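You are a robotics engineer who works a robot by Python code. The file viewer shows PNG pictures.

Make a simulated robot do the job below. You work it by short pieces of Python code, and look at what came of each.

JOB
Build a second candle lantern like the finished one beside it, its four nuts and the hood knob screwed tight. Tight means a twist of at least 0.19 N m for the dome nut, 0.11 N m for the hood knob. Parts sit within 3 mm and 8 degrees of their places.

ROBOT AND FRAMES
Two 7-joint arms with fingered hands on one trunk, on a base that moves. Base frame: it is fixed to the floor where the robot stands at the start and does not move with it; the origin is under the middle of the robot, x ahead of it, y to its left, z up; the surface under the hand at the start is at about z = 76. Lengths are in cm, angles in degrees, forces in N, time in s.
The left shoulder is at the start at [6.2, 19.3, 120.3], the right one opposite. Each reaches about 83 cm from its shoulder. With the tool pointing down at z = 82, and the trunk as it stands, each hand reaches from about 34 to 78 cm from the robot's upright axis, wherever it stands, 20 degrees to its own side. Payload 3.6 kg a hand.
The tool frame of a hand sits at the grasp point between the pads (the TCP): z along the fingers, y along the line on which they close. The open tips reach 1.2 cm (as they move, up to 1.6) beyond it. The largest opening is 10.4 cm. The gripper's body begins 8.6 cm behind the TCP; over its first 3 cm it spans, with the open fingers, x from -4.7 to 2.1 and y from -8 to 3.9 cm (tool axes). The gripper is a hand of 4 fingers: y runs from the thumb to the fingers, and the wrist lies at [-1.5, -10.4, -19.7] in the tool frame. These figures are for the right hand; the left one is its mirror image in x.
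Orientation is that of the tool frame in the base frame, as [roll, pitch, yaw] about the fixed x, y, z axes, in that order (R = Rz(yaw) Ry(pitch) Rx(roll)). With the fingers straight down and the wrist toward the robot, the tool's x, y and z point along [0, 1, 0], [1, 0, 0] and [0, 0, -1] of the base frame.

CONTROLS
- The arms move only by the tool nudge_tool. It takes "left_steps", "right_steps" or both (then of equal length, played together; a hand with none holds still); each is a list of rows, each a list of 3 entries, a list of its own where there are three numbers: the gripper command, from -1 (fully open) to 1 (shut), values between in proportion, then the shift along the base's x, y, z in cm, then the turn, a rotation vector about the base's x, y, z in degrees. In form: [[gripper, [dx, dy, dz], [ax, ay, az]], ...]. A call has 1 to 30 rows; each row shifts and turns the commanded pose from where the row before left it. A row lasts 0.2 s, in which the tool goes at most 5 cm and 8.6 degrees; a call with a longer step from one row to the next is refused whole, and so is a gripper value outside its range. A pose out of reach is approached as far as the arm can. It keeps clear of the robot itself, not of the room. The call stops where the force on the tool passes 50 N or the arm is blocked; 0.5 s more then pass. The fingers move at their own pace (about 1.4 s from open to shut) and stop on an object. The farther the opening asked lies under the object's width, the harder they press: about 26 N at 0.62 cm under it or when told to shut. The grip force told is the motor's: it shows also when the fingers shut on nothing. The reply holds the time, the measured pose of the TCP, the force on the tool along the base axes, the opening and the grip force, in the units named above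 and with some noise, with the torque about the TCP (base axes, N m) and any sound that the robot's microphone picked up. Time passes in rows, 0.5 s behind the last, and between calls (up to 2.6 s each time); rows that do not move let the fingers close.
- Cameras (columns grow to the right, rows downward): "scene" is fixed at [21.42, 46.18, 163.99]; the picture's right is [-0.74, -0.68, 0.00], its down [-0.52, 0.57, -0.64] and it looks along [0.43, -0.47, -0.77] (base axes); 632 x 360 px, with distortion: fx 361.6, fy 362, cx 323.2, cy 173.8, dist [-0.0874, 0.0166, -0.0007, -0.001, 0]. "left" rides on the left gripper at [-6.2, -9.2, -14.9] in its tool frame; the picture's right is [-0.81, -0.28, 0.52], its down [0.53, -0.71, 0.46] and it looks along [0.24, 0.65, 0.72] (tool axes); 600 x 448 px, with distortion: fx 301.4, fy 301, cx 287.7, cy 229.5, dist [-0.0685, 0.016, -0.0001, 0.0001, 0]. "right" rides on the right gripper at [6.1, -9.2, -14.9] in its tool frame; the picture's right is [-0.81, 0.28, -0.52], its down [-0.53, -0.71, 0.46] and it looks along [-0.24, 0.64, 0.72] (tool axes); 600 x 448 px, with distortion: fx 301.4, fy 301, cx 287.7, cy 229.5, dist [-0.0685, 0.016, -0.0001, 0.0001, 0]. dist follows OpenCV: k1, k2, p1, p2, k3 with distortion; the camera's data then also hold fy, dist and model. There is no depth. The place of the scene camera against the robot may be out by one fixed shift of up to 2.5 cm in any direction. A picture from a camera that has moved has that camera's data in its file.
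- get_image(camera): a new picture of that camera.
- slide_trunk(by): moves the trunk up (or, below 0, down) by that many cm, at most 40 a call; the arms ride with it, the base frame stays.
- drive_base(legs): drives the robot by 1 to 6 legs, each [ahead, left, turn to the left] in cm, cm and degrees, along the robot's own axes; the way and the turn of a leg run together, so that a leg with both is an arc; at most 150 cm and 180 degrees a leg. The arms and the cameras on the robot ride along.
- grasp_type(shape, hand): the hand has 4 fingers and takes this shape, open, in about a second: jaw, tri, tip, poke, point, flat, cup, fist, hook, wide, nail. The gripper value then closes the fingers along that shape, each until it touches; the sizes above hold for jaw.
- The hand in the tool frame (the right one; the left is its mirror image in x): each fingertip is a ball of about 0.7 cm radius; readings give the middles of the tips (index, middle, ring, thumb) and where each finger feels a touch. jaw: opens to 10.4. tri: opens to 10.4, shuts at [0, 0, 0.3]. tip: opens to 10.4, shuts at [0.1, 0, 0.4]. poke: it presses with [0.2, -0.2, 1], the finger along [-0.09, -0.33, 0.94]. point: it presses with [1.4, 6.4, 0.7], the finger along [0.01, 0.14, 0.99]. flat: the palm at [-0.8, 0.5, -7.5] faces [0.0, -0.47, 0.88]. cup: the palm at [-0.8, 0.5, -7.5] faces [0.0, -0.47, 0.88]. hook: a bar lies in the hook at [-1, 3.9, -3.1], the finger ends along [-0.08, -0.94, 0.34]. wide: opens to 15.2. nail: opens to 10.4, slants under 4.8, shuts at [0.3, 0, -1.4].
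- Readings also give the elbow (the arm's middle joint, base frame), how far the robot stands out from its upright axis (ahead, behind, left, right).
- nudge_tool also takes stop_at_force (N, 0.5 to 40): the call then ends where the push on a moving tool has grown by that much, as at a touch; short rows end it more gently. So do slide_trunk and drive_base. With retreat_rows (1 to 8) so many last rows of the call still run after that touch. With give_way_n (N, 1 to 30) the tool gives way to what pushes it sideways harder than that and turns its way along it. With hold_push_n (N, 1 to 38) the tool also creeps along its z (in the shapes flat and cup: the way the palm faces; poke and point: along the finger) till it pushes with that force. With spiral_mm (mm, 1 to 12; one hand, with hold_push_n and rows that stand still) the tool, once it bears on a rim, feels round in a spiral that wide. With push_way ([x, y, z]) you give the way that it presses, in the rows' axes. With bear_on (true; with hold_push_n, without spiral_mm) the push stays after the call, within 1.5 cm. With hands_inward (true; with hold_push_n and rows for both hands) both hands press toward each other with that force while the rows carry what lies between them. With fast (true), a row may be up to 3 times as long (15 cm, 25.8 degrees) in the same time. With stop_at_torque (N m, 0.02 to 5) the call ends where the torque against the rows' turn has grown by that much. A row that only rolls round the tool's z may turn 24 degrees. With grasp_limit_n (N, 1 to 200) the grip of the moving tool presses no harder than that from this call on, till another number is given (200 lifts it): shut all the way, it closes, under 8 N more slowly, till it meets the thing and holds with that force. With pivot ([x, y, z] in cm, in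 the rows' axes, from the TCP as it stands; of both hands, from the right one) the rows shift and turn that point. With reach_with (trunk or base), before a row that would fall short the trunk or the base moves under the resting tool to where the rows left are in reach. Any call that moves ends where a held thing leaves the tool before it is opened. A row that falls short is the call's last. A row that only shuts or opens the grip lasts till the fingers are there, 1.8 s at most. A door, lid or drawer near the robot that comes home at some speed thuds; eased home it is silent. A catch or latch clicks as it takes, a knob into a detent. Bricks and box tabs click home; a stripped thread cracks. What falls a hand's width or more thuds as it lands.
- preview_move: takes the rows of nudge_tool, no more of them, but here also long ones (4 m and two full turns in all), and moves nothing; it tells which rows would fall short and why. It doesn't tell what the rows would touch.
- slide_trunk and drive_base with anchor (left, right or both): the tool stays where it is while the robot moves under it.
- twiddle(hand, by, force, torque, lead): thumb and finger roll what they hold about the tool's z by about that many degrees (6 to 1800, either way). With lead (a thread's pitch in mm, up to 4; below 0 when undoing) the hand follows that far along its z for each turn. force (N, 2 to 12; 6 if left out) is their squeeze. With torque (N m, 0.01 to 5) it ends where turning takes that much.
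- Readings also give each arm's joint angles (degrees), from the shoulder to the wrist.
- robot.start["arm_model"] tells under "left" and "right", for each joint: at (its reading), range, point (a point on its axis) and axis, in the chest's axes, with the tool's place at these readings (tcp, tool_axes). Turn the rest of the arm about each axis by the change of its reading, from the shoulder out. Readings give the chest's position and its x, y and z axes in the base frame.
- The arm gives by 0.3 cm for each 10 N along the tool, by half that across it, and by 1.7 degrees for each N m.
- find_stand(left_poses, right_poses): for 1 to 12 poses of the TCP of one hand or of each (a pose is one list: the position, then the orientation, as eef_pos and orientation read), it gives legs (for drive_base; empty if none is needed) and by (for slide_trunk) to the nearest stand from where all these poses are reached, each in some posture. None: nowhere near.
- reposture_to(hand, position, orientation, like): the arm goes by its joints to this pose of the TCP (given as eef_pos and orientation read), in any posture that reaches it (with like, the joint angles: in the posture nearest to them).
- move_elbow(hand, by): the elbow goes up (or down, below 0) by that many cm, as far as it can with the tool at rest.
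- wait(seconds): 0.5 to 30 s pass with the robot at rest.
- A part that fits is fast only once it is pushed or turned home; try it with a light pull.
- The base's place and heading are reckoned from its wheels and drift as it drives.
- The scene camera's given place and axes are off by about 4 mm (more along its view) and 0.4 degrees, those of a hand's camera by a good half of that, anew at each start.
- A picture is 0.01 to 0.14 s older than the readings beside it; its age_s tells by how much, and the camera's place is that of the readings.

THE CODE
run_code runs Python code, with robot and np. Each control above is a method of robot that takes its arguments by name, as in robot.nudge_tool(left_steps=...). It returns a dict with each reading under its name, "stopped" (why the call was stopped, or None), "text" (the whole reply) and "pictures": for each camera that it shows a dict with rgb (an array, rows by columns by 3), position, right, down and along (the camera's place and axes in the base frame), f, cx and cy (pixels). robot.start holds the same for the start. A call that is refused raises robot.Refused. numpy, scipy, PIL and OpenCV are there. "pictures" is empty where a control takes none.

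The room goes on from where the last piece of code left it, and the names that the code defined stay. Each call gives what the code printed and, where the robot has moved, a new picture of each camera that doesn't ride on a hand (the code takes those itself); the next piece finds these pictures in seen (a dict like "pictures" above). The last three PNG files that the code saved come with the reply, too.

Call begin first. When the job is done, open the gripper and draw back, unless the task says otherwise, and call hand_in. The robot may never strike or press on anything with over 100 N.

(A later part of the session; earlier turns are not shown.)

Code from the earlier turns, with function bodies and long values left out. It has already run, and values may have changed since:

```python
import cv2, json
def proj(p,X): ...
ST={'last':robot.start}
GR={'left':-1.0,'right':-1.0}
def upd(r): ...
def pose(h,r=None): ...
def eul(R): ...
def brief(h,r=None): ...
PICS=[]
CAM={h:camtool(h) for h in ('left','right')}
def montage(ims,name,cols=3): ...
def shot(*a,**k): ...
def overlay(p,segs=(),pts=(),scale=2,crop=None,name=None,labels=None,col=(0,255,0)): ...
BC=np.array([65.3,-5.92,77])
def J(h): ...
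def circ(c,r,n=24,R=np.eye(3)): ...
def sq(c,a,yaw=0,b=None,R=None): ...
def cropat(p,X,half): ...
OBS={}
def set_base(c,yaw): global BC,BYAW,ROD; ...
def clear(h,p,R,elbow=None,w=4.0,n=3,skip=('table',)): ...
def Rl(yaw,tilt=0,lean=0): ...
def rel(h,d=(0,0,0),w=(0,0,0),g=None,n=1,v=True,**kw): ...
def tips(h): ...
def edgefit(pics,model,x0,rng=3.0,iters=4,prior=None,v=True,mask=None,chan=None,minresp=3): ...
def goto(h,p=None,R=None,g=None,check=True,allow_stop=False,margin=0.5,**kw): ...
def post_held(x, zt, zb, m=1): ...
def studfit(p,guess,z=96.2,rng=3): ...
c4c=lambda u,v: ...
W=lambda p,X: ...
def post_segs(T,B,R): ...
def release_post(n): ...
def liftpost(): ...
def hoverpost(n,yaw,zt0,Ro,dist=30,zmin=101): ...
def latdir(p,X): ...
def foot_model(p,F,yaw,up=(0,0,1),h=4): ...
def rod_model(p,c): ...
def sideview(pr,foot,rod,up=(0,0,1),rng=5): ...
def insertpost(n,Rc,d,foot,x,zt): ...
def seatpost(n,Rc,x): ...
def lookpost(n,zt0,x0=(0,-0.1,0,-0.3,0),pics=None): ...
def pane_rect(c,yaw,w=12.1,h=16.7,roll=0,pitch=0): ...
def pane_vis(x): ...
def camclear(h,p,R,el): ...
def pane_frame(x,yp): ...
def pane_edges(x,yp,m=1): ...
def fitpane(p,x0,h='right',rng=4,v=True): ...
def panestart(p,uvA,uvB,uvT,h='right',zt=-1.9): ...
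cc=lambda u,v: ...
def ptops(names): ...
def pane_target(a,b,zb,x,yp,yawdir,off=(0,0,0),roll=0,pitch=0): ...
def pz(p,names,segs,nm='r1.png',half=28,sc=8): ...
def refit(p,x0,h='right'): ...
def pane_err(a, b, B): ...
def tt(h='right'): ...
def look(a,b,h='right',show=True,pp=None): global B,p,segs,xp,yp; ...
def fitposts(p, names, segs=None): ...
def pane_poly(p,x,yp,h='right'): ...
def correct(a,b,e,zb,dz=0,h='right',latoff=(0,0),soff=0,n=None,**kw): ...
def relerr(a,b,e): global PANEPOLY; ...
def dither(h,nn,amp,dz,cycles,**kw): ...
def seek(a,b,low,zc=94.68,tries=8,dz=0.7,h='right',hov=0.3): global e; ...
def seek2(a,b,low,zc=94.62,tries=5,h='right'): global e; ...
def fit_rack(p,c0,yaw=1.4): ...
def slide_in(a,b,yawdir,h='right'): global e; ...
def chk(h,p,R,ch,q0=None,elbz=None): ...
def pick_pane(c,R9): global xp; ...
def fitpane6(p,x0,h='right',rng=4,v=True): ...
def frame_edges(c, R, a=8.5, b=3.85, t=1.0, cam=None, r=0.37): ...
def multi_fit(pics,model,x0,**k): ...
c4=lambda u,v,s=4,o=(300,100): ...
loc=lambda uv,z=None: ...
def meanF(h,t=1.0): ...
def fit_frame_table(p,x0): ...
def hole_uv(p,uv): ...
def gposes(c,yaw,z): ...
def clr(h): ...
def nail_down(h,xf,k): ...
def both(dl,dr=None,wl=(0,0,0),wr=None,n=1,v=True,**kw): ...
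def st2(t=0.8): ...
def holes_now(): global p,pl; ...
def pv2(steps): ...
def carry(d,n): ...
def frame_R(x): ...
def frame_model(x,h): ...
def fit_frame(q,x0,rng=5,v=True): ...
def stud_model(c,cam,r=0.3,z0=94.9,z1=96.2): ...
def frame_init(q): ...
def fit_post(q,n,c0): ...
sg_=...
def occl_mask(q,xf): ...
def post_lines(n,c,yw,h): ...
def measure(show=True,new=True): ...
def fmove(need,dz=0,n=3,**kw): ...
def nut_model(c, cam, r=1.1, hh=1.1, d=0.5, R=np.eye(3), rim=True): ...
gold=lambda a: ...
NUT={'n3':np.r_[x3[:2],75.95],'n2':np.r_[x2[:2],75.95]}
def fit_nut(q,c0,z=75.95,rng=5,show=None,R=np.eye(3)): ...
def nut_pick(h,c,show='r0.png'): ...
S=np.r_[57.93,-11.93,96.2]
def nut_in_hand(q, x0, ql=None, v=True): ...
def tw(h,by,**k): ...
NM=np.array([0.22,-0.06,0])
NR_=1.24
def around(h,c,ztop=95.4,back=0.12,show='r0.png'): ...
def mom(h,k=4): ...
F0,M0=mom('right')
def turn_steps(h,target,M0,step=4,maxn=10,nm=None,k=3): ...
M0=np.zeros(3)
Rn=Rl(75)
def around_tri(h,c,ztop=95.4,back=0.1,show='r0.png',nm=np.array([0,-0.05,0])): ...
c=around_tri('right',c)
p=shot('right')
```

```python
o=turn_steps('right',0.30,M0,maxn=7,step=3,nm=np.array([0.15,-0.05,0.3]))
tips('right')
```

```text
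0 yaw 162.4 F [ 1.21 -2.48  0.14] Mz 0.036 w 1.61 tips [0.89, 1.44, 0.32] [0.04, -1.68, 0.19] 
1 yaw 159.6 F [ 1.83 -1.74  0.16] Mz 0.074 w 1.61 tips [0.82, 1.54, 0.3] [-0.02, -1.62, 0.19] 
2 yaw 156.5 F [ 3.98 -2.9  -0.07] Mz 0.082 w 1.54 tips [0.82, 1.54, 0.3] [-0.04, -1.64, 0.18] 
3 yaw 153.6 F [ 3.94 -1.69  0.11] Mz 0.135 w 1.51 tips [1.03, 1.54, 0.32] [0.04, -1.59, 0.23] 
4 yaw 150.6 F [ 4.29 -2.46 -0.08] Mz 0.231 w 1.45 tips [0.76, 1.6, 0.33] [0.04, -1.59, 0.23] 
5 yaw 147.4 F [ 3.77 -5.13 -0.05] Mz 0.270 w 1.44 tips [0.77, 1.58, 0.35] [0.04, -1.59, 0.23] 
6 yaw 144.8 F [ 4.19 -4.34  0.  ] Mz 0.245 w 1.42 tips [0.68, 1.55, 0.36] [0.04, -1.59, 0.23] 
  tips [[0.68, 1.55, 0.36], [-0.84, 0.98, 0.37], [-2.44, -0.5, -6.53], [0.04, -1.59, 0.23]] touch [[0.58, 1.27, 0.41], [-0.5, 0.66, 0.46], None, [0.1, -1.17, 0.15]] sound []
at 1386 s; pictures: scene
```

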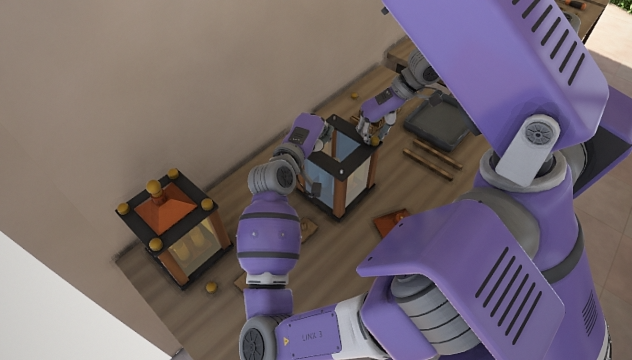

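```python
rel('right',(0.12,-0.12,0),n=1,v=False); print(mom('right',3))
o=turn_steps('right',0.31,M0,maxn=6,step=3,nm=np.array([0.4,-0.05,0.3]),k=4)
tips('right')
```

```text
(array([ 6.31, -4.89, -0.1 ]), array([ 0.1 , -0.04,  0.12]))
0 yaw 141.2 F [ 4.03 -5.71  0.07] Mz 0.005 w 1.36 tips [0.58, 1.58, 0.39] [0.02, -1.52, 0.21] 
1 yaw 138.1 F [ 3.59 -4.4  -0.08] Mz -0.002 w 1.35 tips [0.58, 1.58, 0.39] [-0.13, -1.43, 0.18] 
2 yaw 135.3 F [ 3.61 -4.54 -0.02] Mz -0.024 w 1.41 tips [0.33, 1.63, 0.32] [-0.19, -1.42, 0.25] 
3 yaw 132.4 F [ 3.49 -3.86 -0.07] Mz 0.094 w 1.41 tips [0.33, 1.63, 0.32] [-0.2, -1.26, 0.24] 
4 yaw 129.0 F [ 4.35 -5.07  0.01] Mz 0.001 w 1.34 tips [0.6, 1.62, 0.33] [-0.15, -1.29, 0.2] 
5 yaw 125.8 F [ 6.05 -8.24  0.13] Mz -0.052 w 0.78 tips [1.16, 1.38, 0.32] [-0.27, -1.07, 0.23] 
  tips [[1.16, 1.38, 0.32], [-0.99, -0.09, -0.2], [-2.44, -0.5, -6.53], [-0.27, -1.07, 0.23]] touch [[1.15, 1.18, 0.46], None, None, [-0.03, -0.8, 0.12]] sound []
at 1404 s; pictures: scene
```

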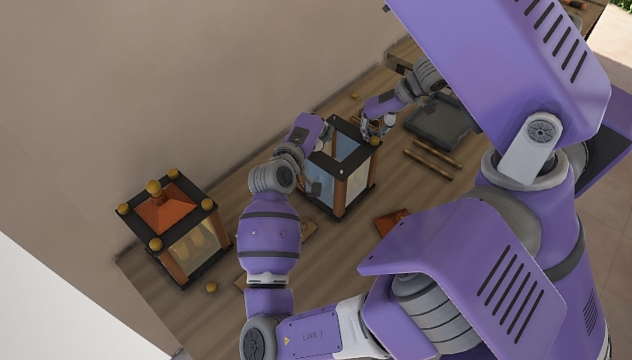

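```python
rel('right',g=0.3,n=1); rel('right',(0,0,3),n=3,v=False)
p=shot('right'); pl=shot('left')
montage([overlay(pl,[circ(np.r_[S[:2],95.42],1.21)],scale=10,crop=cropat(pl,S+[0,0,0.5],35)),overlay(p,[],scale=7,crop=cropat(p,S,50))],'r1.png',cols=2)
```

```text
right t 1405.6 pos [58.66, -12.72, 96.68] ori [179.5, 0.1, 125.8] F [0.5, 0.7, 0.5] M [-0.03, 0.0, 0.0] w 3.71 gf 0.0 stop None
pic 305 right
pic 306 left
at 1408 s; pictures: scene, r1.png
```

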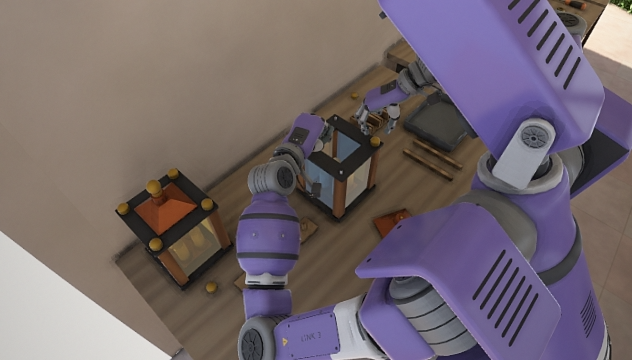

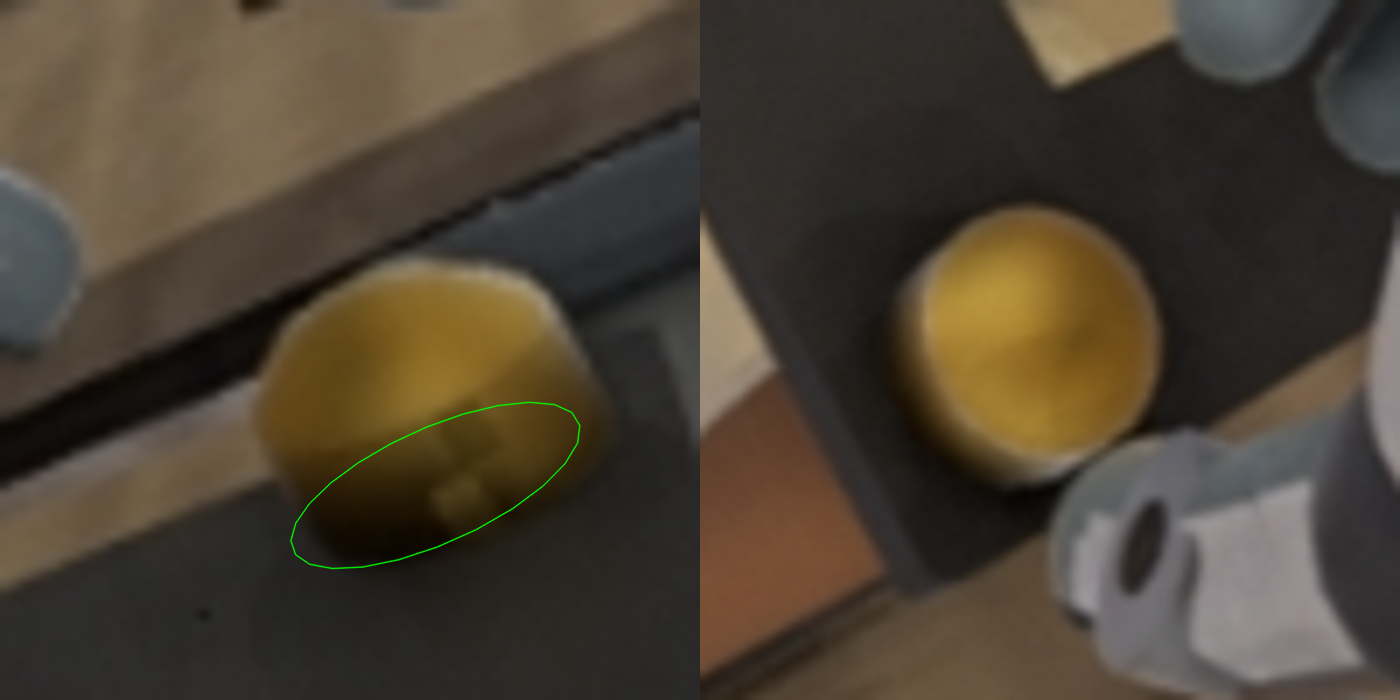

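```python
SND=[]
def upd(r):
    if 'left_eef_pos' in r: ST['last']=r
    for l in r.get('text','').split('\n'):
        if any(w in l.lower() for w in ('sound','heard','microphone','crack','click','thud')): SND.append((r.get('time_s'),l)); print('!!SOUND',l)
    return r
r=upd(robot.grasp_type(shape='tip',hand='right')); GR['right']=-1
rel('right',g=0.33,n=1,v=False); rel('right',n=2); tips('right')
Rn=Rl(75)
goto('right',(57.9,-11.9,99.0),Rn,margin=None,fine=1)
def goldfit(q,c0,z,R=np.eye(3),show=None,r=1.24):
    # fit with the dome's rim circle (well lit) as well as the outline
    best=None
    for dx in (-0.3,0,0.3):
        for dy in (-0.3,0,0.3):
            x=np.array(c0[:2])+[dx,dy]
            X=np.concatenate(nut_model(np.r_[x,z],q['position'],r,1.05,0.62)[-2:]); hull=cv2.convexHull(proj(q,X).astype(np.float32))
            m=np.zeros(q['rgb'].shape[:2],np.uint8); cv2.fillConvexPoly(m,np.round(hull*8).astype(np.int32),1,shift=3)
            g=q['rgb'].astype(float); s=np.clip((g[...,0]-g[...,2])/(g.sum(2)+30)-0.14,-0.1,0.1)[m>0].sum()
            if best is None or s>best[0]: best=(s,x)
    return fit_nut(q,best[1],z=z,rng=3,show=show)
p=shot('right'); c=goldfit(p,[57.8,-11.9],95.4,show='r0.png'); print(c,p['tR'].T@(c-p['tp']))
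```

```text
right t 1411.1 pos [58.13, -12.15, 99.57] ori [180.0, 0.2, 126.1] F [-0.9, 0.2, 0.2] M [-0.01, -0.02, 0.02] w 3.38 gf 0.0 stop None
  tips [[-0.04, 2.48, 0.32], [-0.89, -0.41, -4.71], [-2.52, -0.7, -5.5], [0.03, -2.55, 0.28]] touch None sound []
right t 1414.0 pos [58.0, -11.92, 98.95] ori [180.0, -0.1, 165.0] F [-0.8, -0.1, 0.4] M [0.0, -0.02, 0.05] w 3.38 gf 0.1 stop None
pic 307 right
fit [ 57.71 -11.65] n [20] med res 0.33
[ 57.71 -11.65  95.4 ] [0.38 0.22 3.59]
at 1415 s; pictures: scene, r0.png
```

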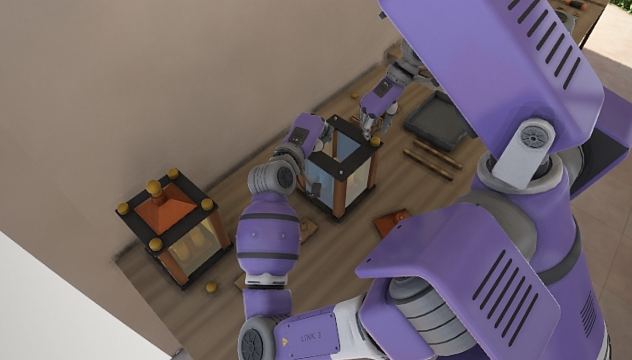

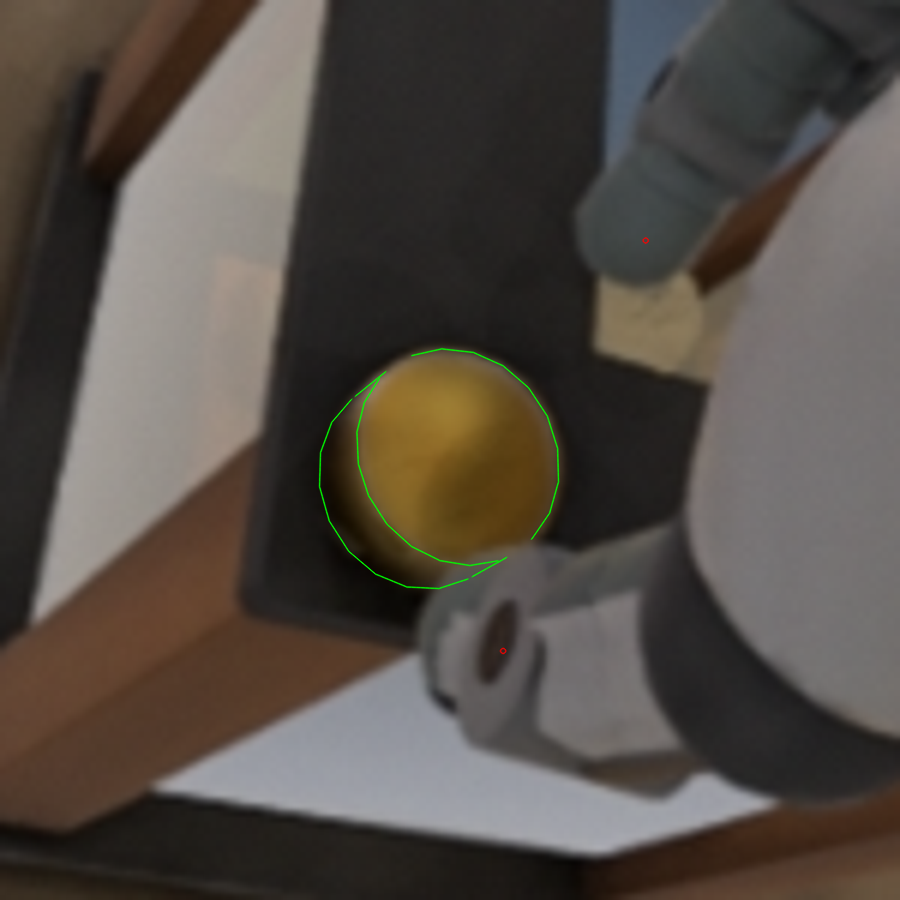

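```python
def centre_on(h,c,nm,ztool,ztop=95.4,show='r0.png',touch=True):
    # ztool: tool z of the plate when the tips touch it
    q=shot(h); c=goldfit(q,c,ztop); t=q['tR'].T@(c-q['tp'])
    d=q['tR']@((t-nm)*[1,1,0]); d[2]=ztop+ztool+0.65-q['tp'][2]
    rel(h,d,n=4,v=False,stop_at_force=4)
    if touch:
        rel(h,(0,0,-1.3),n=9,stop_at_force=3,v=False); print('touch z',pose(h)[0][2]); rel(h,(0,0,0.12),n=1,v=False)
    for it in range(4):
        q=shot(h); c=goldfit(q,c,ztop,show=show); t=q['tR'].T@(c-q['tp']); print('nut in tool',t)
        d=q['tR']@((t-nm)*[1,1,0]); d[2]=0
        if np.linalg.norm(d)<0.1 or it==3: break
        rel(h,d*0.8,n=2,v=False)
    brief(h); return c
c=centre_on('right',c,np.array([0.05,-0.03,0]),1.2)
r=tw('right',40,force=12,torque=0.24,lead=0.01)
```

```text
pic 308 right
fit [ 57.705 -11.662] n [19] med res 0.34
right t 1418.2 pos [57.76, -11.59, 96.57] ori [179.9, -0.1, 165.0] F [-0.2, -0.1, -0.2] M [0.01, -0.04, -0.01] w 3.76 gf 0.2 stop stopped in row 8 (right hand): the force on the tool changed by as much as was asked; the commanded pose now lies on the row's line, as far along as the tool got
touch z 96.57
pic 309 right
fit [ 57.701 -11.704] n [20] med res 0.2
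nut in tool [-0.01 -0.09  1.32]
right t 1419.3 pos [57.72, -11.62, 96.72] ori [180.0, -0.1, 165.0] F [0.1, 0.4, 0.1] M [-0.02, 0.0, 0.03] w 3.47 gf 0.1 stop None
['time_s: 1438.9', 'stops so far: 1, the hardest at 62 N', 'fingers rolled: 26.0', 'strokes: 2', 'stopped: the twist at the wrist rose to the torque asked for']
right t 1438.9 pos [57.67, -11.44, 96.72] ori [179.7, 0.4, 166.0] F [-0.2, 0.3, 0.0] M [-0.01, -0.02, 0.01] w 4.17 gf 0.2 stop the twist at the wrist rose to the torque asked for
  tips [[0.03, 2.74, 0.38], [-0.88, -0.3, -4.68], [-2.52, -0.64, -5.56], [0.03, -2.75, 0.34]] touch None sound []
at 1439 s; pictures: scene, r0.png
```

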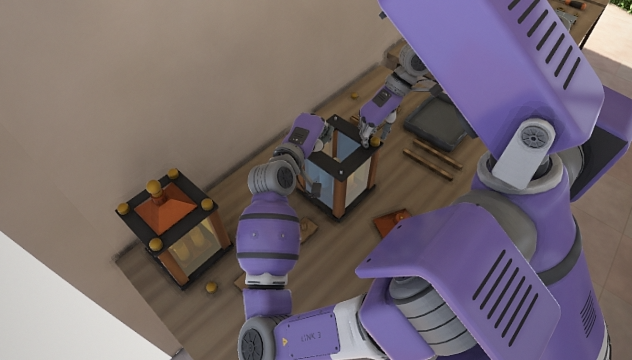

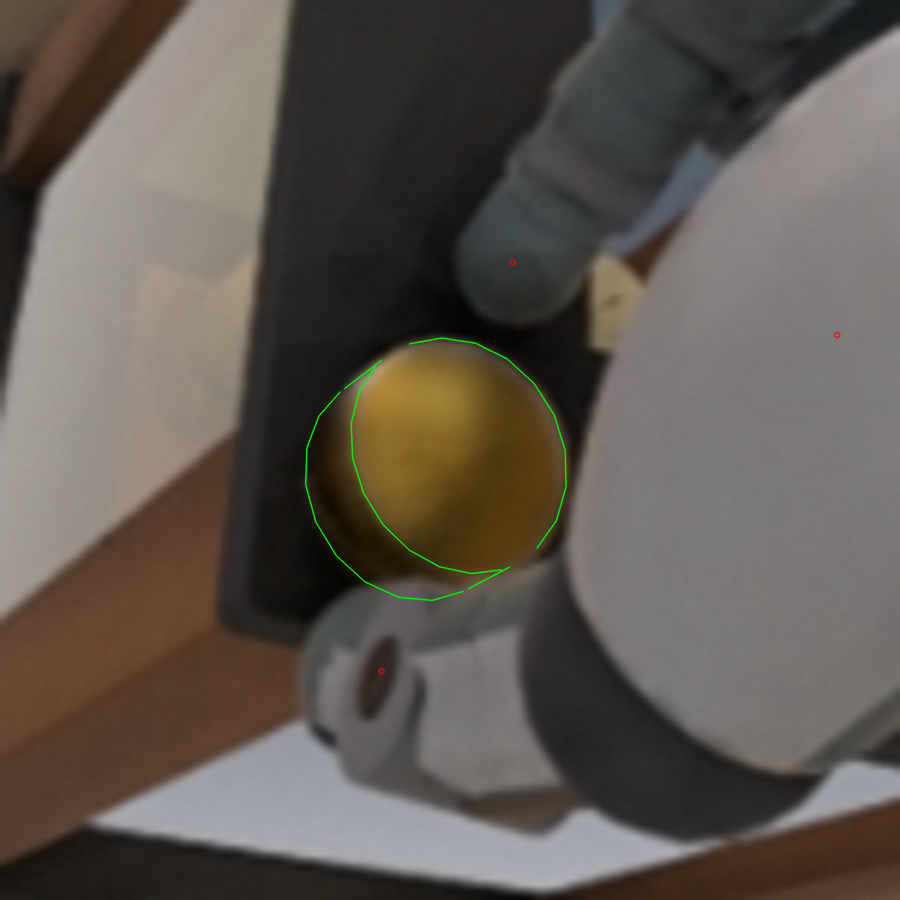

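```python
c=centre_on('right',c,np.array([0.05,-0.03,0]),0.65,touch=False)
F0,M0=mom('right',4); print(F0,M0)
rel('right',g=1,n=1,grasp_limit_n=22,v=False); rel('right',n=2); tips('right')
o=turn_steps('right',0.27,np.zeros(3),maxn=6,step=3,nm=np.array([0.05,-0.03,0.3]),k=3)
tips('right')
```

```text
pic 310 right
fit [ 57.866 -11.812] n [21] med res 0.27
pic 311 right
fit [ 57.849 -11.706] n [23] med res 0.47
nut in tool [0.32 0.14 1.23]
pic 312 right
fit [ 57.74  -11.779] n [22] med res 0.37
nut in tool [0.02 0.07 1.12]
pic 313 right
fit [ 57.261 -12.139] n [7] med res 0.1
nut in tool [ 0.48 -0.57  1.29]
pic 314 right
fit [ 57.727 -11.679] n [21] med res 0.28
nut in tool [-0.19  0.37  1.16]
right t 1444.9 pos [57.45, -12.0, 96.56] ori [179.7, 0.1, 165.8] F [1.0, 0.7, 3.4] M [0.07, -0.02, -0.01] w 3.71 gf 0.0 stop None
[0.28 0.68 2.72] [ 0.09 -0.02 -0.  ]
right t 1449.1 pos [57.54, -11.79, 96.7] ori [179.3, 0.2, 165.8] F [1.3, 2.4, 2.2] M [0.29, -0.06, -0.01] w 1.38 gf 22.1 stop None
  tips [[0.16, 1.73, 0.43], [-0.81, -0.26, -5.67], [-2.45, -0.57, -6.56], [-0.02, -1.51, 0.35]] touch [[0.24, 1.6, 0.74], None, None, [0.01, -1.14, 0.09]] sound []
0 yaw 163.3 F [2.05 3.37 1.47] Mz -0.035 w 1.33 tips [0.12, 1.56, 0.45] [-0.02, -1.51, 0.35] 
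1 yaw 160.1 F [1.1  3.64 1.95] Mz 0.082 w 1.32 tips [0.12, 1.56, 0.45] [-0.02, -1.51, 0.35] 
2 yaw 157.7 F [0.32 4.04 1.69] Mz 0.172 w 1.38 tips [0.07, 1.56, 0.41] [-0.02, -1.51, 0.35] 
3 yaw 154.4 F [1.33 9.4  0.42] Mz 0.102 w 1.03 tips [0.08, 1.28, 0.37] [0.94, 1.0, -0.73] 
  tips [[0.08, 1.28, 0.37], [-0.84, -0.2, -5.93], [-2.48, -0.4, -6.58], [0.94, 1.0, -0.73]] touch [[0.14, 1.0, 0.29], None, None, None] sound []
at 1458 s; pictures: scene, r0.png
```

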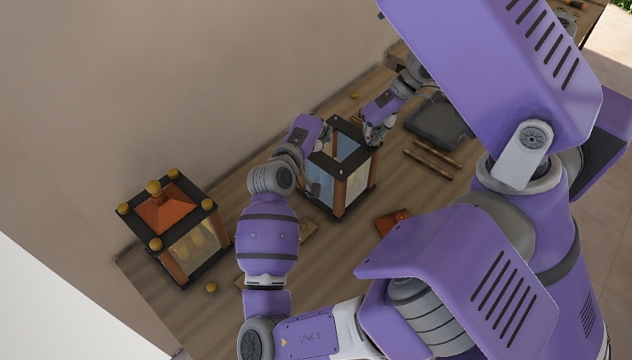

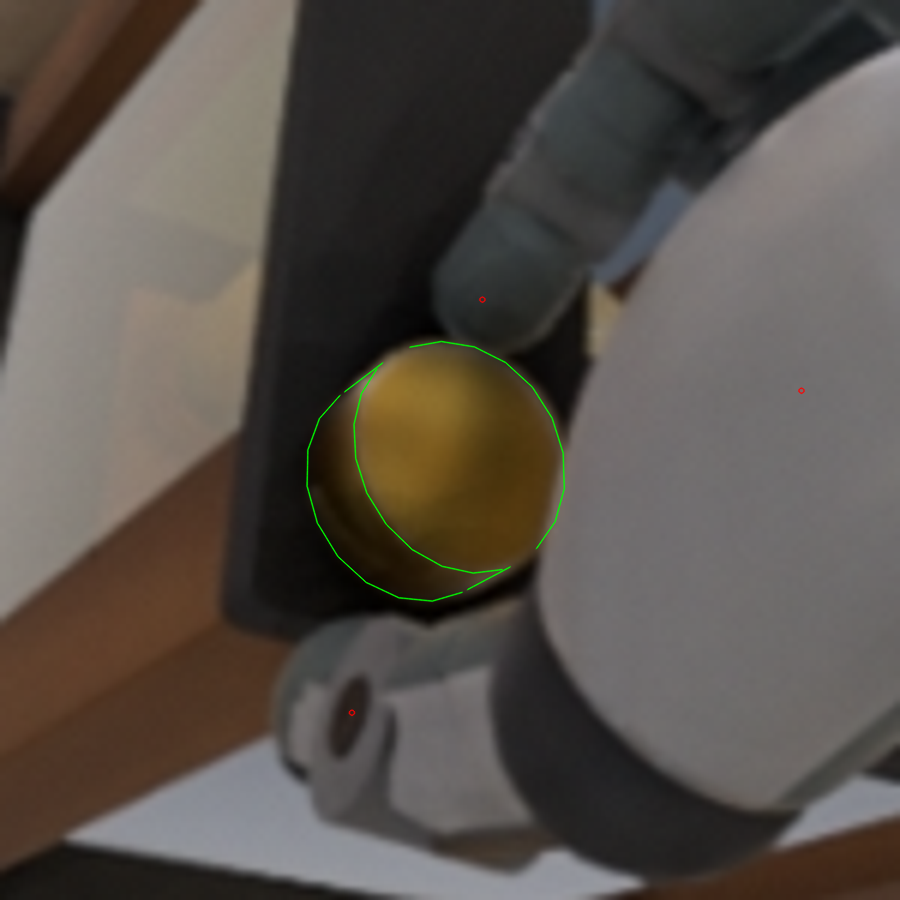

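```python
rel('right',g=0.25,n=1); rel('right',(0,0,4),n=3,v=False,stop_at_force=5)
p=shot('right'); pl=shot('left')
montage([overlay(pl,[circ(np.r_[S[:2],95.42],1.21)],scale=10,crop=cropat(pl,S+[0,0,0.5],35)),overlay(p,[],scale=7,crop=cropat(p,S,50))],'r1.png',cols=2)
overlay(pl,[sq(np.r_[BC[:2],95.4],8.5,BYAW),sq(np.r_[BC[:2],95.4],4.5,BYAW)],pts=[np.r_[ROD[n][:2],96.25] for n in ROD],name='r0.png');
```

```text
right t 1461.3 pos [57.43, -11.54, 96.59] ori [179.6, 0.0, 154.4] F [-0.4, -1.2, 0.5] M [0.0, -0.03, 0.02] w 4.3 gf 0.0 stop None
pic 315 right
pic 316 left
at 1464 s; pictures: scene, r1.png, r0.png
```

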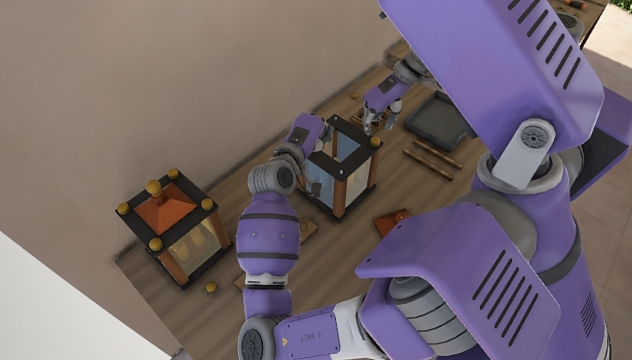

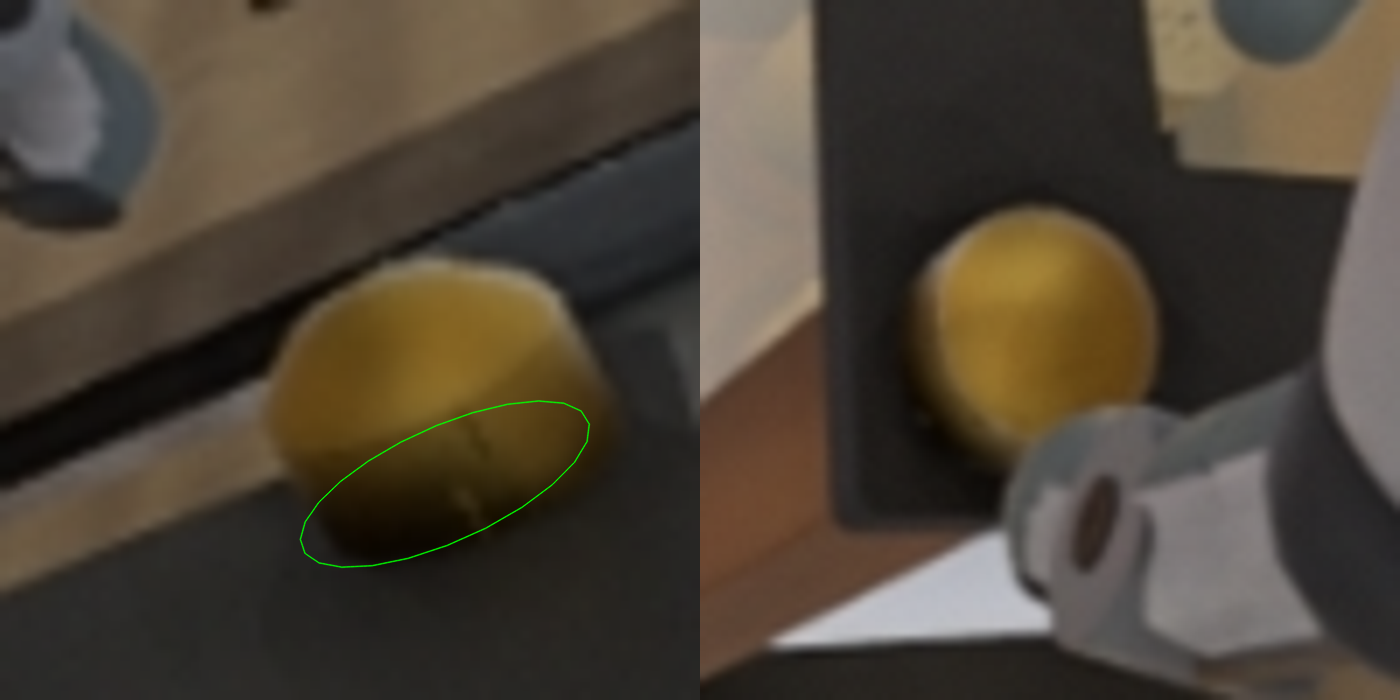

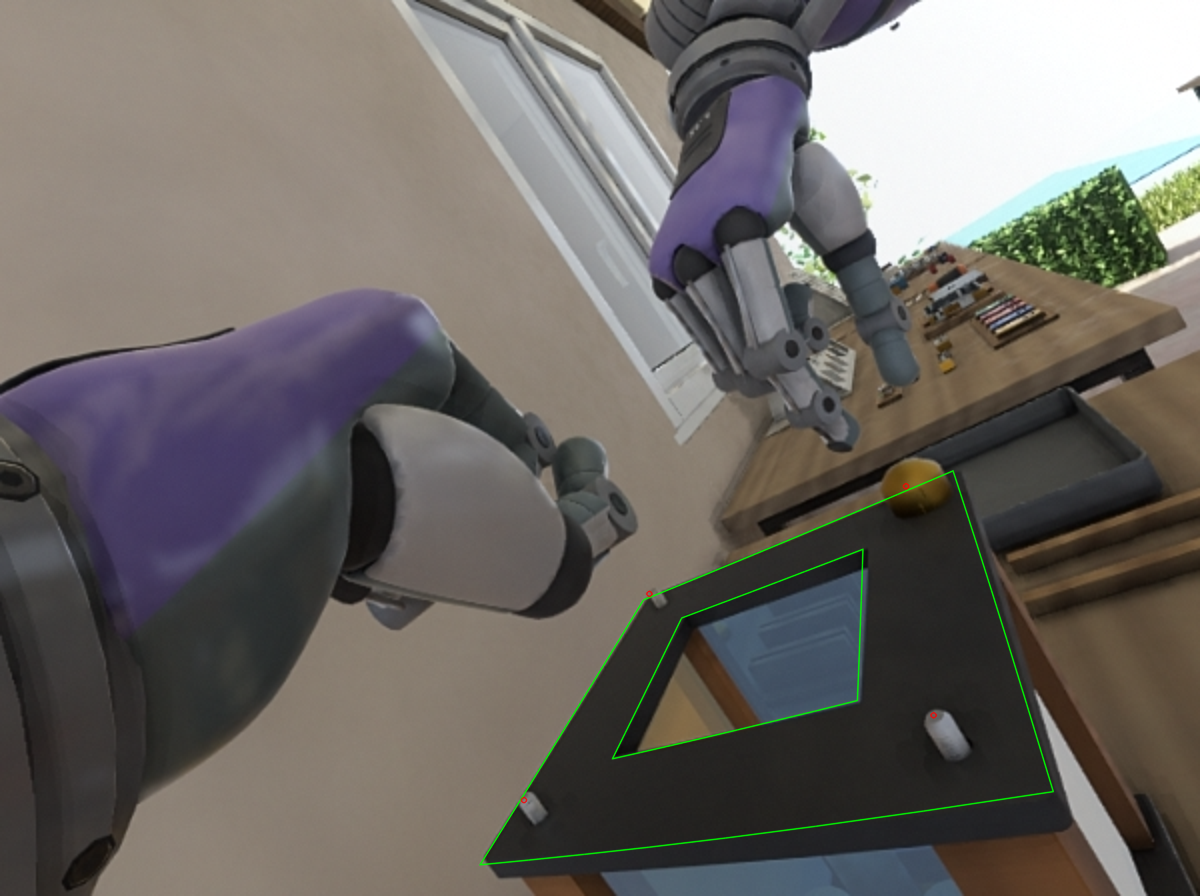

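```python
rel('right',(0,0,2),n=2,v=False)
r=upd(robot.grasp_type(shape='nail',hand='right')); GR['right']=-1
rel('right',g=0.36,n=1,v=False)
Rp=Rl(65); n2=NUT['n2']
print(clear('right',n2+[0,0,-0.6],Rp,w=3.4), clear('right',n2+[0,-2,15],Rp,w=3.4))
OBS['nutNR']=(np.array([56.4,-13,95.]),np.array([59,-10.4,97.2]))
goto('right',(66,-24,102),Rp); goto('right',(67.5,-22,88),Rp)
goto('right',n2+[0,0,3]-Rp@NM,Rp,fine=1); clr('right'); J('right')
p=shot('right'); c=goldfit(p,n2,75.95,show='r0.png'); print(c,p['tR'].T@(c-p['tp']))
```

```text
[('knuck-lantern', 1.2), ('index-lantern', 1.7), ('palm-lantern', 2.0)] [('knuck-lantern', 3.3), ('index-lantern', 3.7), ('palm-lantern', 4.5)]
right t 1470.1 pos [66.15, -24.05, 102.27] ori [-179.9, 0.2, 155.1] F [0.1, -0.3, -0.7] M [0.0, -0.03, -0.02] w 3.29 gf 0.0 stop None
right t 1471.8 pos [67.37, -21.98, 87.92] ori [-179.9, 0.2, 155.1] F [-0.6, 0.2, -0.3] M [0.03, 0.01, 0.03] w 3.29 gf 0.1 stop None
right t 1474.2 pos [68.35, -19.55, 78.99] ori [179.8, -0.2, 154.9] F [0.2, 0.0, -0.4] M [0.02, -0.01, 0.03] w 3.29 gf 0.1 stop None
   clear [('knuck-lantern', 1.2), ('index-lantern', 1.7), ('palm-lantern', 2.0)]
  J [91.6, 55.1, -101.2, 75.6, 126.0, -37.0, -70.6] elbow [41.77, -36.78, 113.73]
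pic 317 right
fit [ 67.868 -19.76 ] n [12] med res 0.18
[ 67.87 -19.76  75.95] [ 0.34 -0.4   3.04]
at 1475 s; pictures: scene, r0.png
```

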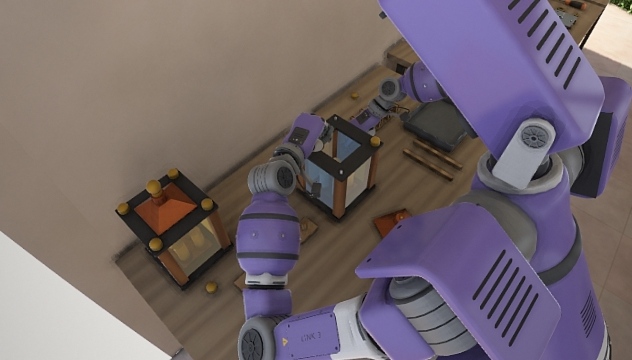

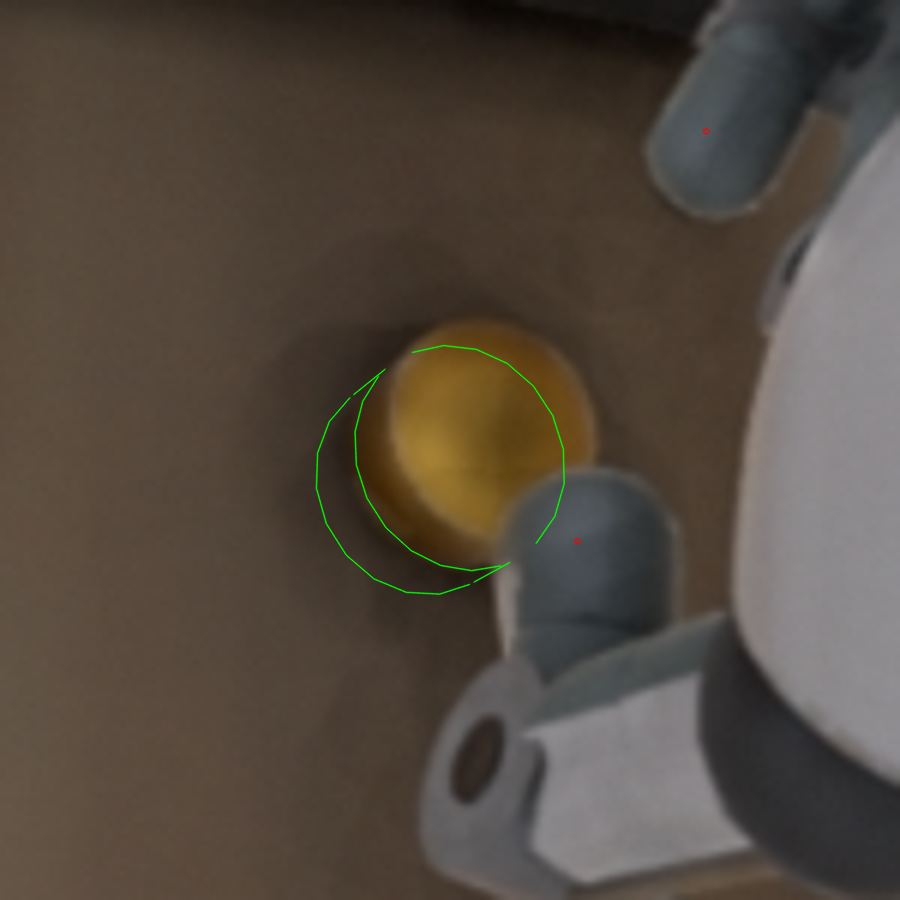

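```python
from scipy.ndimage import map_coordinates,gaussian_filter
def nutmask(q,uv):
    T=proj(q,[W(q,t) for t in q['tips']]); m=1 if q['cam']=='right' else -1
    ub=(290+np.interp(uv[:,1],[215,240,260,290,330],[45,20,14,12,10])) if m==1 else None
    ok=(np.linalg.norm(uv-T[3]-[2*m,-1],axis=1)>18)
    ok&=(uv[:,0]<ub) if m==1 else (uv[:,0]>575.4-(290+np.interp(uv[:,1],[215,240,260,290,330],[45,20,14,12,10])))
    return ok
def outline_search(q,mod,c0,span=0.7,step=0.05,mask=None,chan=gold):
    G=gaussian_filter(chan(q['rgb'].astype(float)),(0.7,0.7,0))
    segs=mod(np.array(c0)); X=[];Tg=[]
    for s in segs:
        for i in range(len(s)-1):
            n=max(1,int(round(np.linalg.norm(s[i+1]-s[i])/0.2)))
            for t in (np.arange(n)+.5)/n: X.append(s[i]*(1-t)+s[i+1]*t); Tg.append(s[i+1]-s[i])
    X=np.array(X);Tg=np.array(Tg); uv0=proj(q,X); t=proj(q,X+0.01*Tg)-uv0; t/=np.linalg.norm(t,axis=1)[:,None]; n=np.c_[t[:,1],-t[:,0]]
    Jx=(proj(q,X+[.1,0,0])-uv0)*10; Jy=(proj(q,X+[0,.1,0])-uv0)*10
    best=(-1,None); g=np.arange(-span,span+1e-6,step)
    for dx in g:
        for dy in g:
            uv=uv0+dx*Jx+dy*Jy; ok=mask(q,uv) if mask else np.ones(len(uv),bool)
            a,b=uv+n,uv-n
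            d=np.stack([map_coordinates(G[...,k],[a[:,1],a[:,0]],order=1)-map_coordinates(G[...,k],[b[:,1],b[:,0]],order=1) for k in range(G.shape[2])],1)
            s=(np.sqrt(np.linalg.norm(d,axis=1))*ok).sum()/(ok.sum()+8)
            if s>best[0]: best=(s,np.array(c0)+[dx,dy,0])
    return best[1]
def goldfit(q,c0,z,show=None,span=0.6):
    T=proj(q,[W(q,t) for t in q['tips']]); m=1 if q['cam']=='right' else -1
    def mk(q_,uv):
        ub=290+np.interp(uv[:,1],[215,240,260,290,330],[45,20,14,12,10]); u=uv[:,0] if m==1 else 575.4-uv[:,0]
        return (np.linalg.norm(uv-T[3]-[2*m,-1],axis=1)>18)&(u<ub)
    mod=lambda c:nut_model(c,q['position'],NR_,1.05,0.62)
    c=outline_search(q,mod,np.r_[c0[:2],z],span=span,mask=mk)
    x=edgefit([q],lambda x:mod(np.r_[x,z]),c[:2],rng=1.5,iters=3,prior=[.1,.1],chan=gold,minresp=1.5,v=False,mask=lambda pp,X,uv:mk(pp,uv))
    c=np.r_[x,z]
    if show: overlay(q,mod(c),pts=[W(q,t) for t in q['tips']],scale=6,crop=cropat(q,c+[0,0,1],60),name=show)
    return c
ims=[]
for i,c0,z in ((317,n2,75.95),(313,(57.7,-11.7),95.4),(303,(58,-11.9),95.4),(284,NUT['n3'],75.95)):
    q=PICS[i]; cc=goldfit(q,c0,z); print(i,cc,q['tR'].T@(cc-q['tp'])); ims.append(overlay(q,nut_model(cc,q['position'],NR_,1.05,0.62),scale=5,crop=cropat(q,cc+[0,0,1],45)))
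montage(ims,'r0.png',cols=4)
```

```text
317 [ 68.3  -19.44  75.95] [0.09 0.07 3.04]
313 [ 57.77 -11.75  95.4 ] [ 0.08 -0.07  1.29]
303 [ 58.03 -11.79  95.4 ] [0.21 0.23 1.38]
284 [ 60.41 -28.68  75.95] [ 0.17 -0.21 -0.56]
at 1475 s; pictures: r0.png
```

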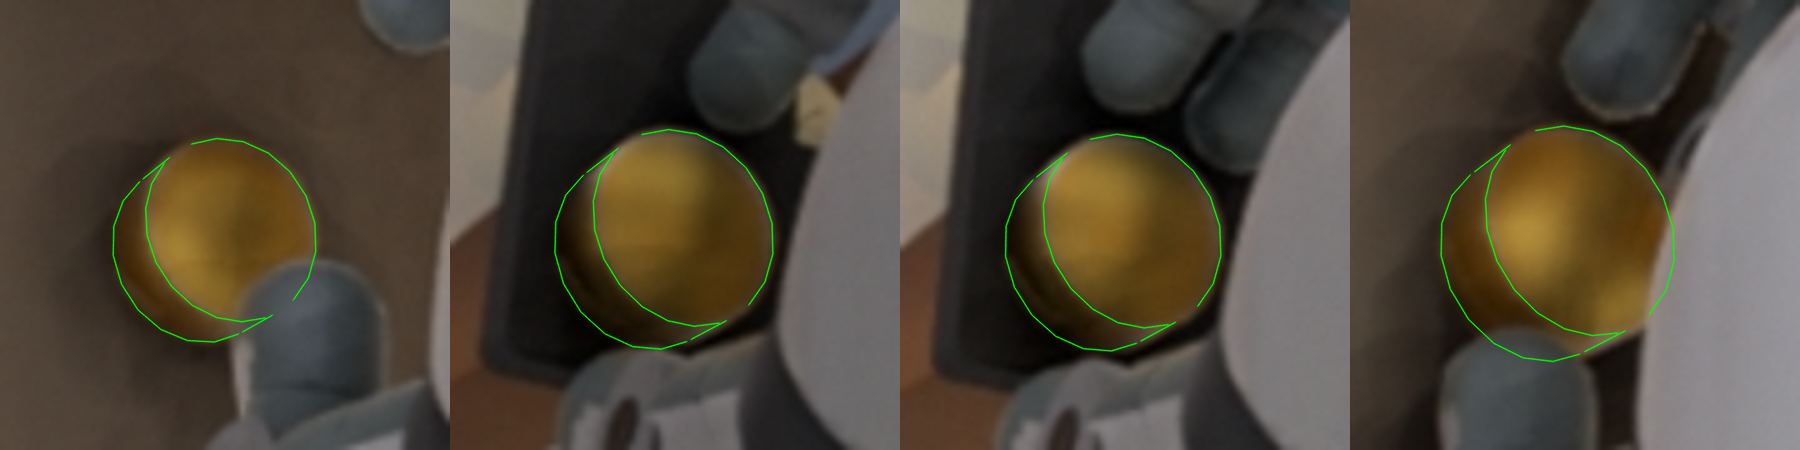

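```python
def nut_pick(h,c,show='r0.png'):
    m=1 if h=='right' else -1; nm=np.array([0.24*m,-0.08,0])
    p0,R0=pose(h); d=c-(p0+R0@nm); d[2]=76.6-p0[2]
    r=rel(h,d,n=4,stop_at_force=4,v=False); assert not r['stopped']
    q=shot(h); c=goldfit(q,c,75.95); t=q['tR'].T@(c-q['tp']); print('nut in tool',t)
    d=q['tR']@((t-nm)*[1,1,0]); d[2]=0
    if np.linalg.norm(d)>0.08: rel(h,d,n=2,v=False)
    rel(h,(0,0,-1.6),n=10,stop_at_force=3.5)
    assert pose(h)[0][2]<75.8
    for it in range(2):
        q=shot(h); c=goldfit(q,c,75.95); t=q['tR'].T@(c-q['tp']); print('nut in tool',t)
        if abs(t[0]-nm[0])<0.16 or it==1: break
        d=q['tR']@((t-nm)*[1,0.5,0]); d[2]=0; rel(h,d,n=2,v=False)
    im0=overlay(q,nut_model(c,q['position'],NR_,1.05,0.62),scale=6,crop=cropat(q,c+[0,0,1],60))
    rel(h,g=1,n=6,grasp_limit_n=7,hold_push_n=2); tips(h)
    rel(h,(0,0,2.4),n=3); tips(h)
    q2=shot(h); zt=q2['tp'][2]+0.62
    c2=goldfit(q2,W(q2,nm),zt,span=0.4); t=q2['tR'].T@(c2-q2['tp']); print('held at',t)
    montage([im0,overlay(q2,nut_model(c2,q2['position'],NR_,1.05,0.62),scale=6,crop=cropat(q,c+[0,0,1],60))],show,cols=2)
    return t
c=goldfit(PICS[317],n2,75.95)
Rp=Rl(45); goto('right',c+[0,0,3]-Rp@NM,Rp,margin=0.2); clr('right')
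NT=nut_pick('right',c)
```

```text
right t 1476.3 pos [68.43, -19.52, 79.03] ori [-179.9, 0.4, 135.1] F [0.3, 0.8, 0.3] M [-0.01, -0.01, 0.0] w 3.29 gf 0.1 stop None
   clear [('knuck-lantern', 1.5), ('index-lantern', 2.3), ('palm-lantern', 2.6)]
pic 318 right
nut in tool [ 0.29 -0.11  0.61]
right t 1480.7 pos [68.62, -19.64, 75.24] ori [-179.9, 0.4, 135.1] F [0.3, -1.4, 1.5] M [0.02, 0.0, -0.03] w 3.29 gf 0.0 stop stopped in row 10 (right hand): the force on the tool changed by as much as was asked; the commanded pose now lies on the row's line, as far along as the tool got
pic 319 right
nut in tool [ 0.44 -0.1  -0.71]
pic 320 right
nut in tool [ 0.05 -0.16 -0.56]
right t 1484.5 pos [68.4, -19.41, 75.35] ori [-180.0, 0.4, 135.1] F [-0.4, -0.5, 1.6] M [0.03, -0.03, -0.01] w 1.92 gf 6.8 stop None
  tips [[0.29, 1.7, -1.4], [-0.89, -0.33, -5.63], [-2.55, -0.6, -6.48], [0.21, -1.8, -1.55]] touch [[0.13, 1.17, -1.09], None, None, [0.0, -1.34, -1.29]] sound []
right t 1485.5 pos [68.29, -19.37, 77.54] ori [-179.8, 0.5, 135.0] F [0.0, 0.2, -0.5] M [-0.02, 0.0, 0.0] w 1.88 gf 6.9 stop None
  tips [[0.29, 1.7, -1.4], [-0.98, -0.21, -5.99], [-2.55, -0.41, -6.62], [0.21, -1.8, -1.55]] touch [[0.19, 1.13, -1.35], None, None, [0.04, -1.24, -1.32]] sound []
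pic 321 right
held at [ 0.08  0.2  -0.62]
at 1486 s; pictures: scene, r0.png
```

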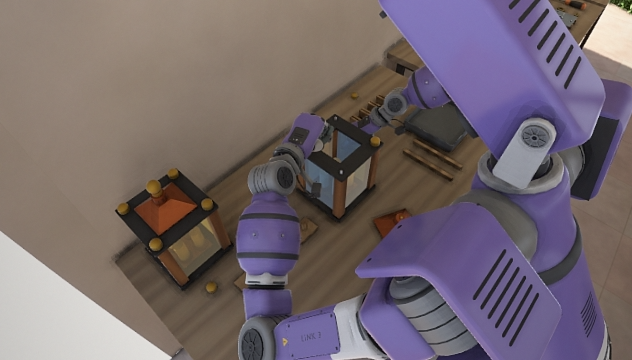

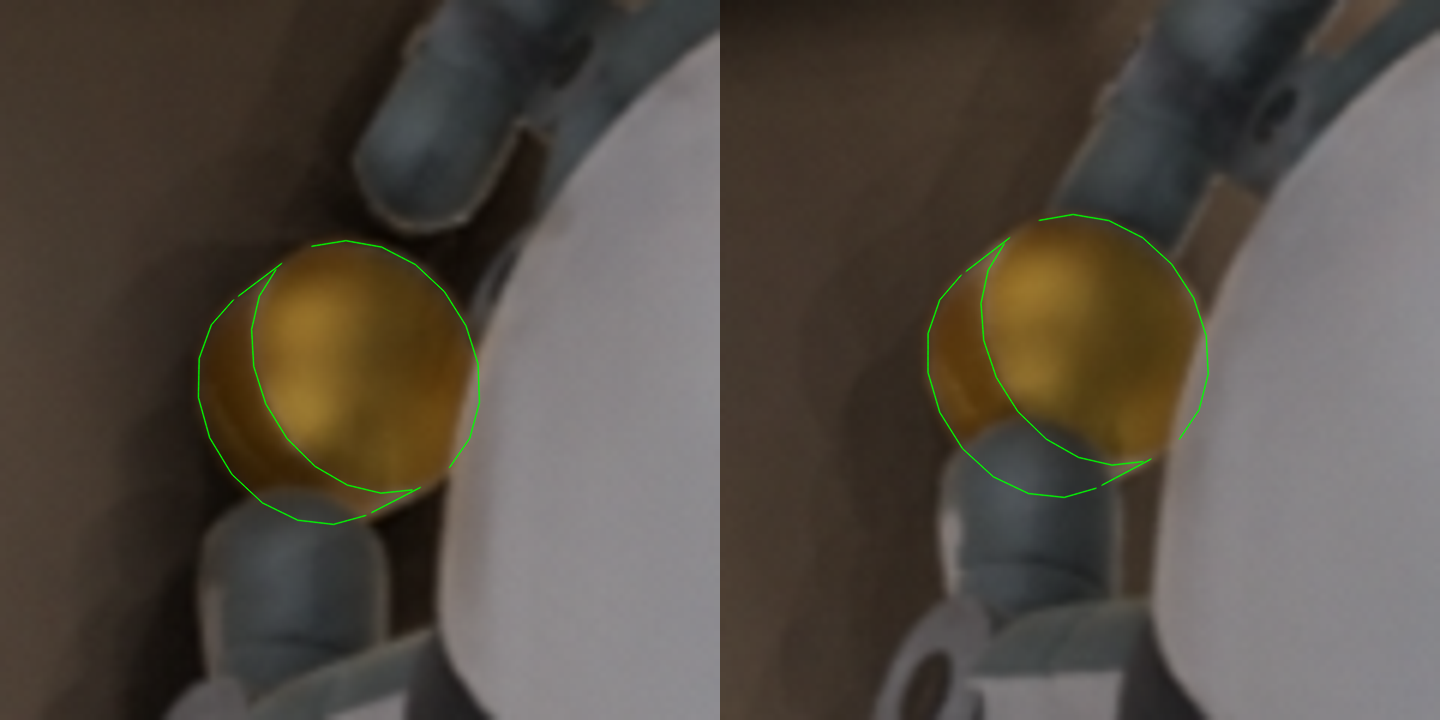

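```python
def fixNT(t,h='right',z=-0.77):
    cam=CAM[h][0]; return cam+(t-cam)*(z-cam[2])/(t[2]-cam[2])
NT=fixNT(NT); print(NT)
goto('right',(68,-22,84),Rp,step=2); goto('right',(69,-22,100.5),Rl(60),step=2)
Rn=Rl(70); S=np.r_[71.3,-11.7,96.25]
goto('right',S+[0,0,2.6]-Rn@NT,Rn,step=2); J('right')
def stud_fit(q,c0,span=0.7):
    mod=lambda c:stud_model(c,q['position'],r=0.3,z0=95.5,z1=96.25)+[circ(np.r_[c[:2],96.25],0.24,n=8)][:0]
    lum=lambda a:a.mean(2,keepdims=True)
    c=outline_search(q,mod,np.r_[c0[:2],96.25],span=span,chan=lum); return c,mod(c)
p=shot('right'); pl=shot('left')
Sr,sg_=stud_fit(p,S); Sl,sl_=stud_fit(pl,S,span=0.4); print(Sr,Sl,W(p,NT))
montage([overlay(p,sg_+nut_model(W(p,NT),p['position'],NR_,1.05,0.62),scale=7,crop=cropat(p,S+[0,0,1.5],55)),overlay(pl,sl_+nut_model(W(p,NT),pl['position'],NR_,1.05,0.62),scale=11,crop=cropat(pl,S+[0,0,1.5],35))],'r0.png',cols=2)
```

```text
[ 0.14  0.1  -0.77]
right t 1487.4 pos [68.18, -21.94, 83.93] ori [180.0, 0.0, 135.0] F [-0.5, -0.4, -0.1] M [-0.02, 0.03, -0.01] w 0.32 gf 0.1 stop stopped in row 4 (right hand): the held thing left the tool; the commanded pose is now the measured one
Traceback (most recent call last):
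  File "code214", line 4, in <module>
    goto('right',(68,-22,84),Rp,step=2); goto('right',(69,-22,100.5),Rl(60),step=2)
    ~~~~^^^^^^^^^^^^^^^^^^^^^^^^^^^^^^^
  File "code71", line 18, in goto
    if not allow_stop: raise Abort('stopped')
                       ^^^^^^^^^^^^^^^^^^^^^^
Abort: stopped
at 1487 s; pictures: scene
```

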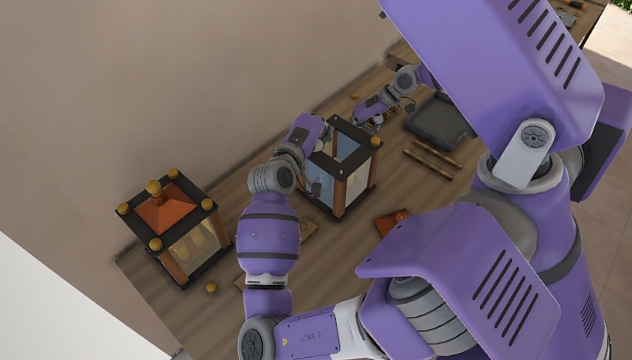

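```python
print(ST['last']['text'][-300:])
p=shot('right','r0.png'); ps=shot('scene','r1.png',scale=4,crop=(300,60,500,220))
```

```text
ands out: [56.5, 26.0, 41.0, 53.0]
chest position: [21.21, 6.24, 122.66]
chest axes: [[0.9173, 0.0014, -0.3982], [-0.0015, 1.0, 0.0], [0.3982, 0.0006, 0.9173]]
stops so far: 1, the hardest at 62 N
stopped in row 4 (right hand): the held thing left the tool; the commanded pose is now the measured one
pic 322 right
pic 323 scene
at 1488 s; pictures: scene, r0.png, r1.png
```

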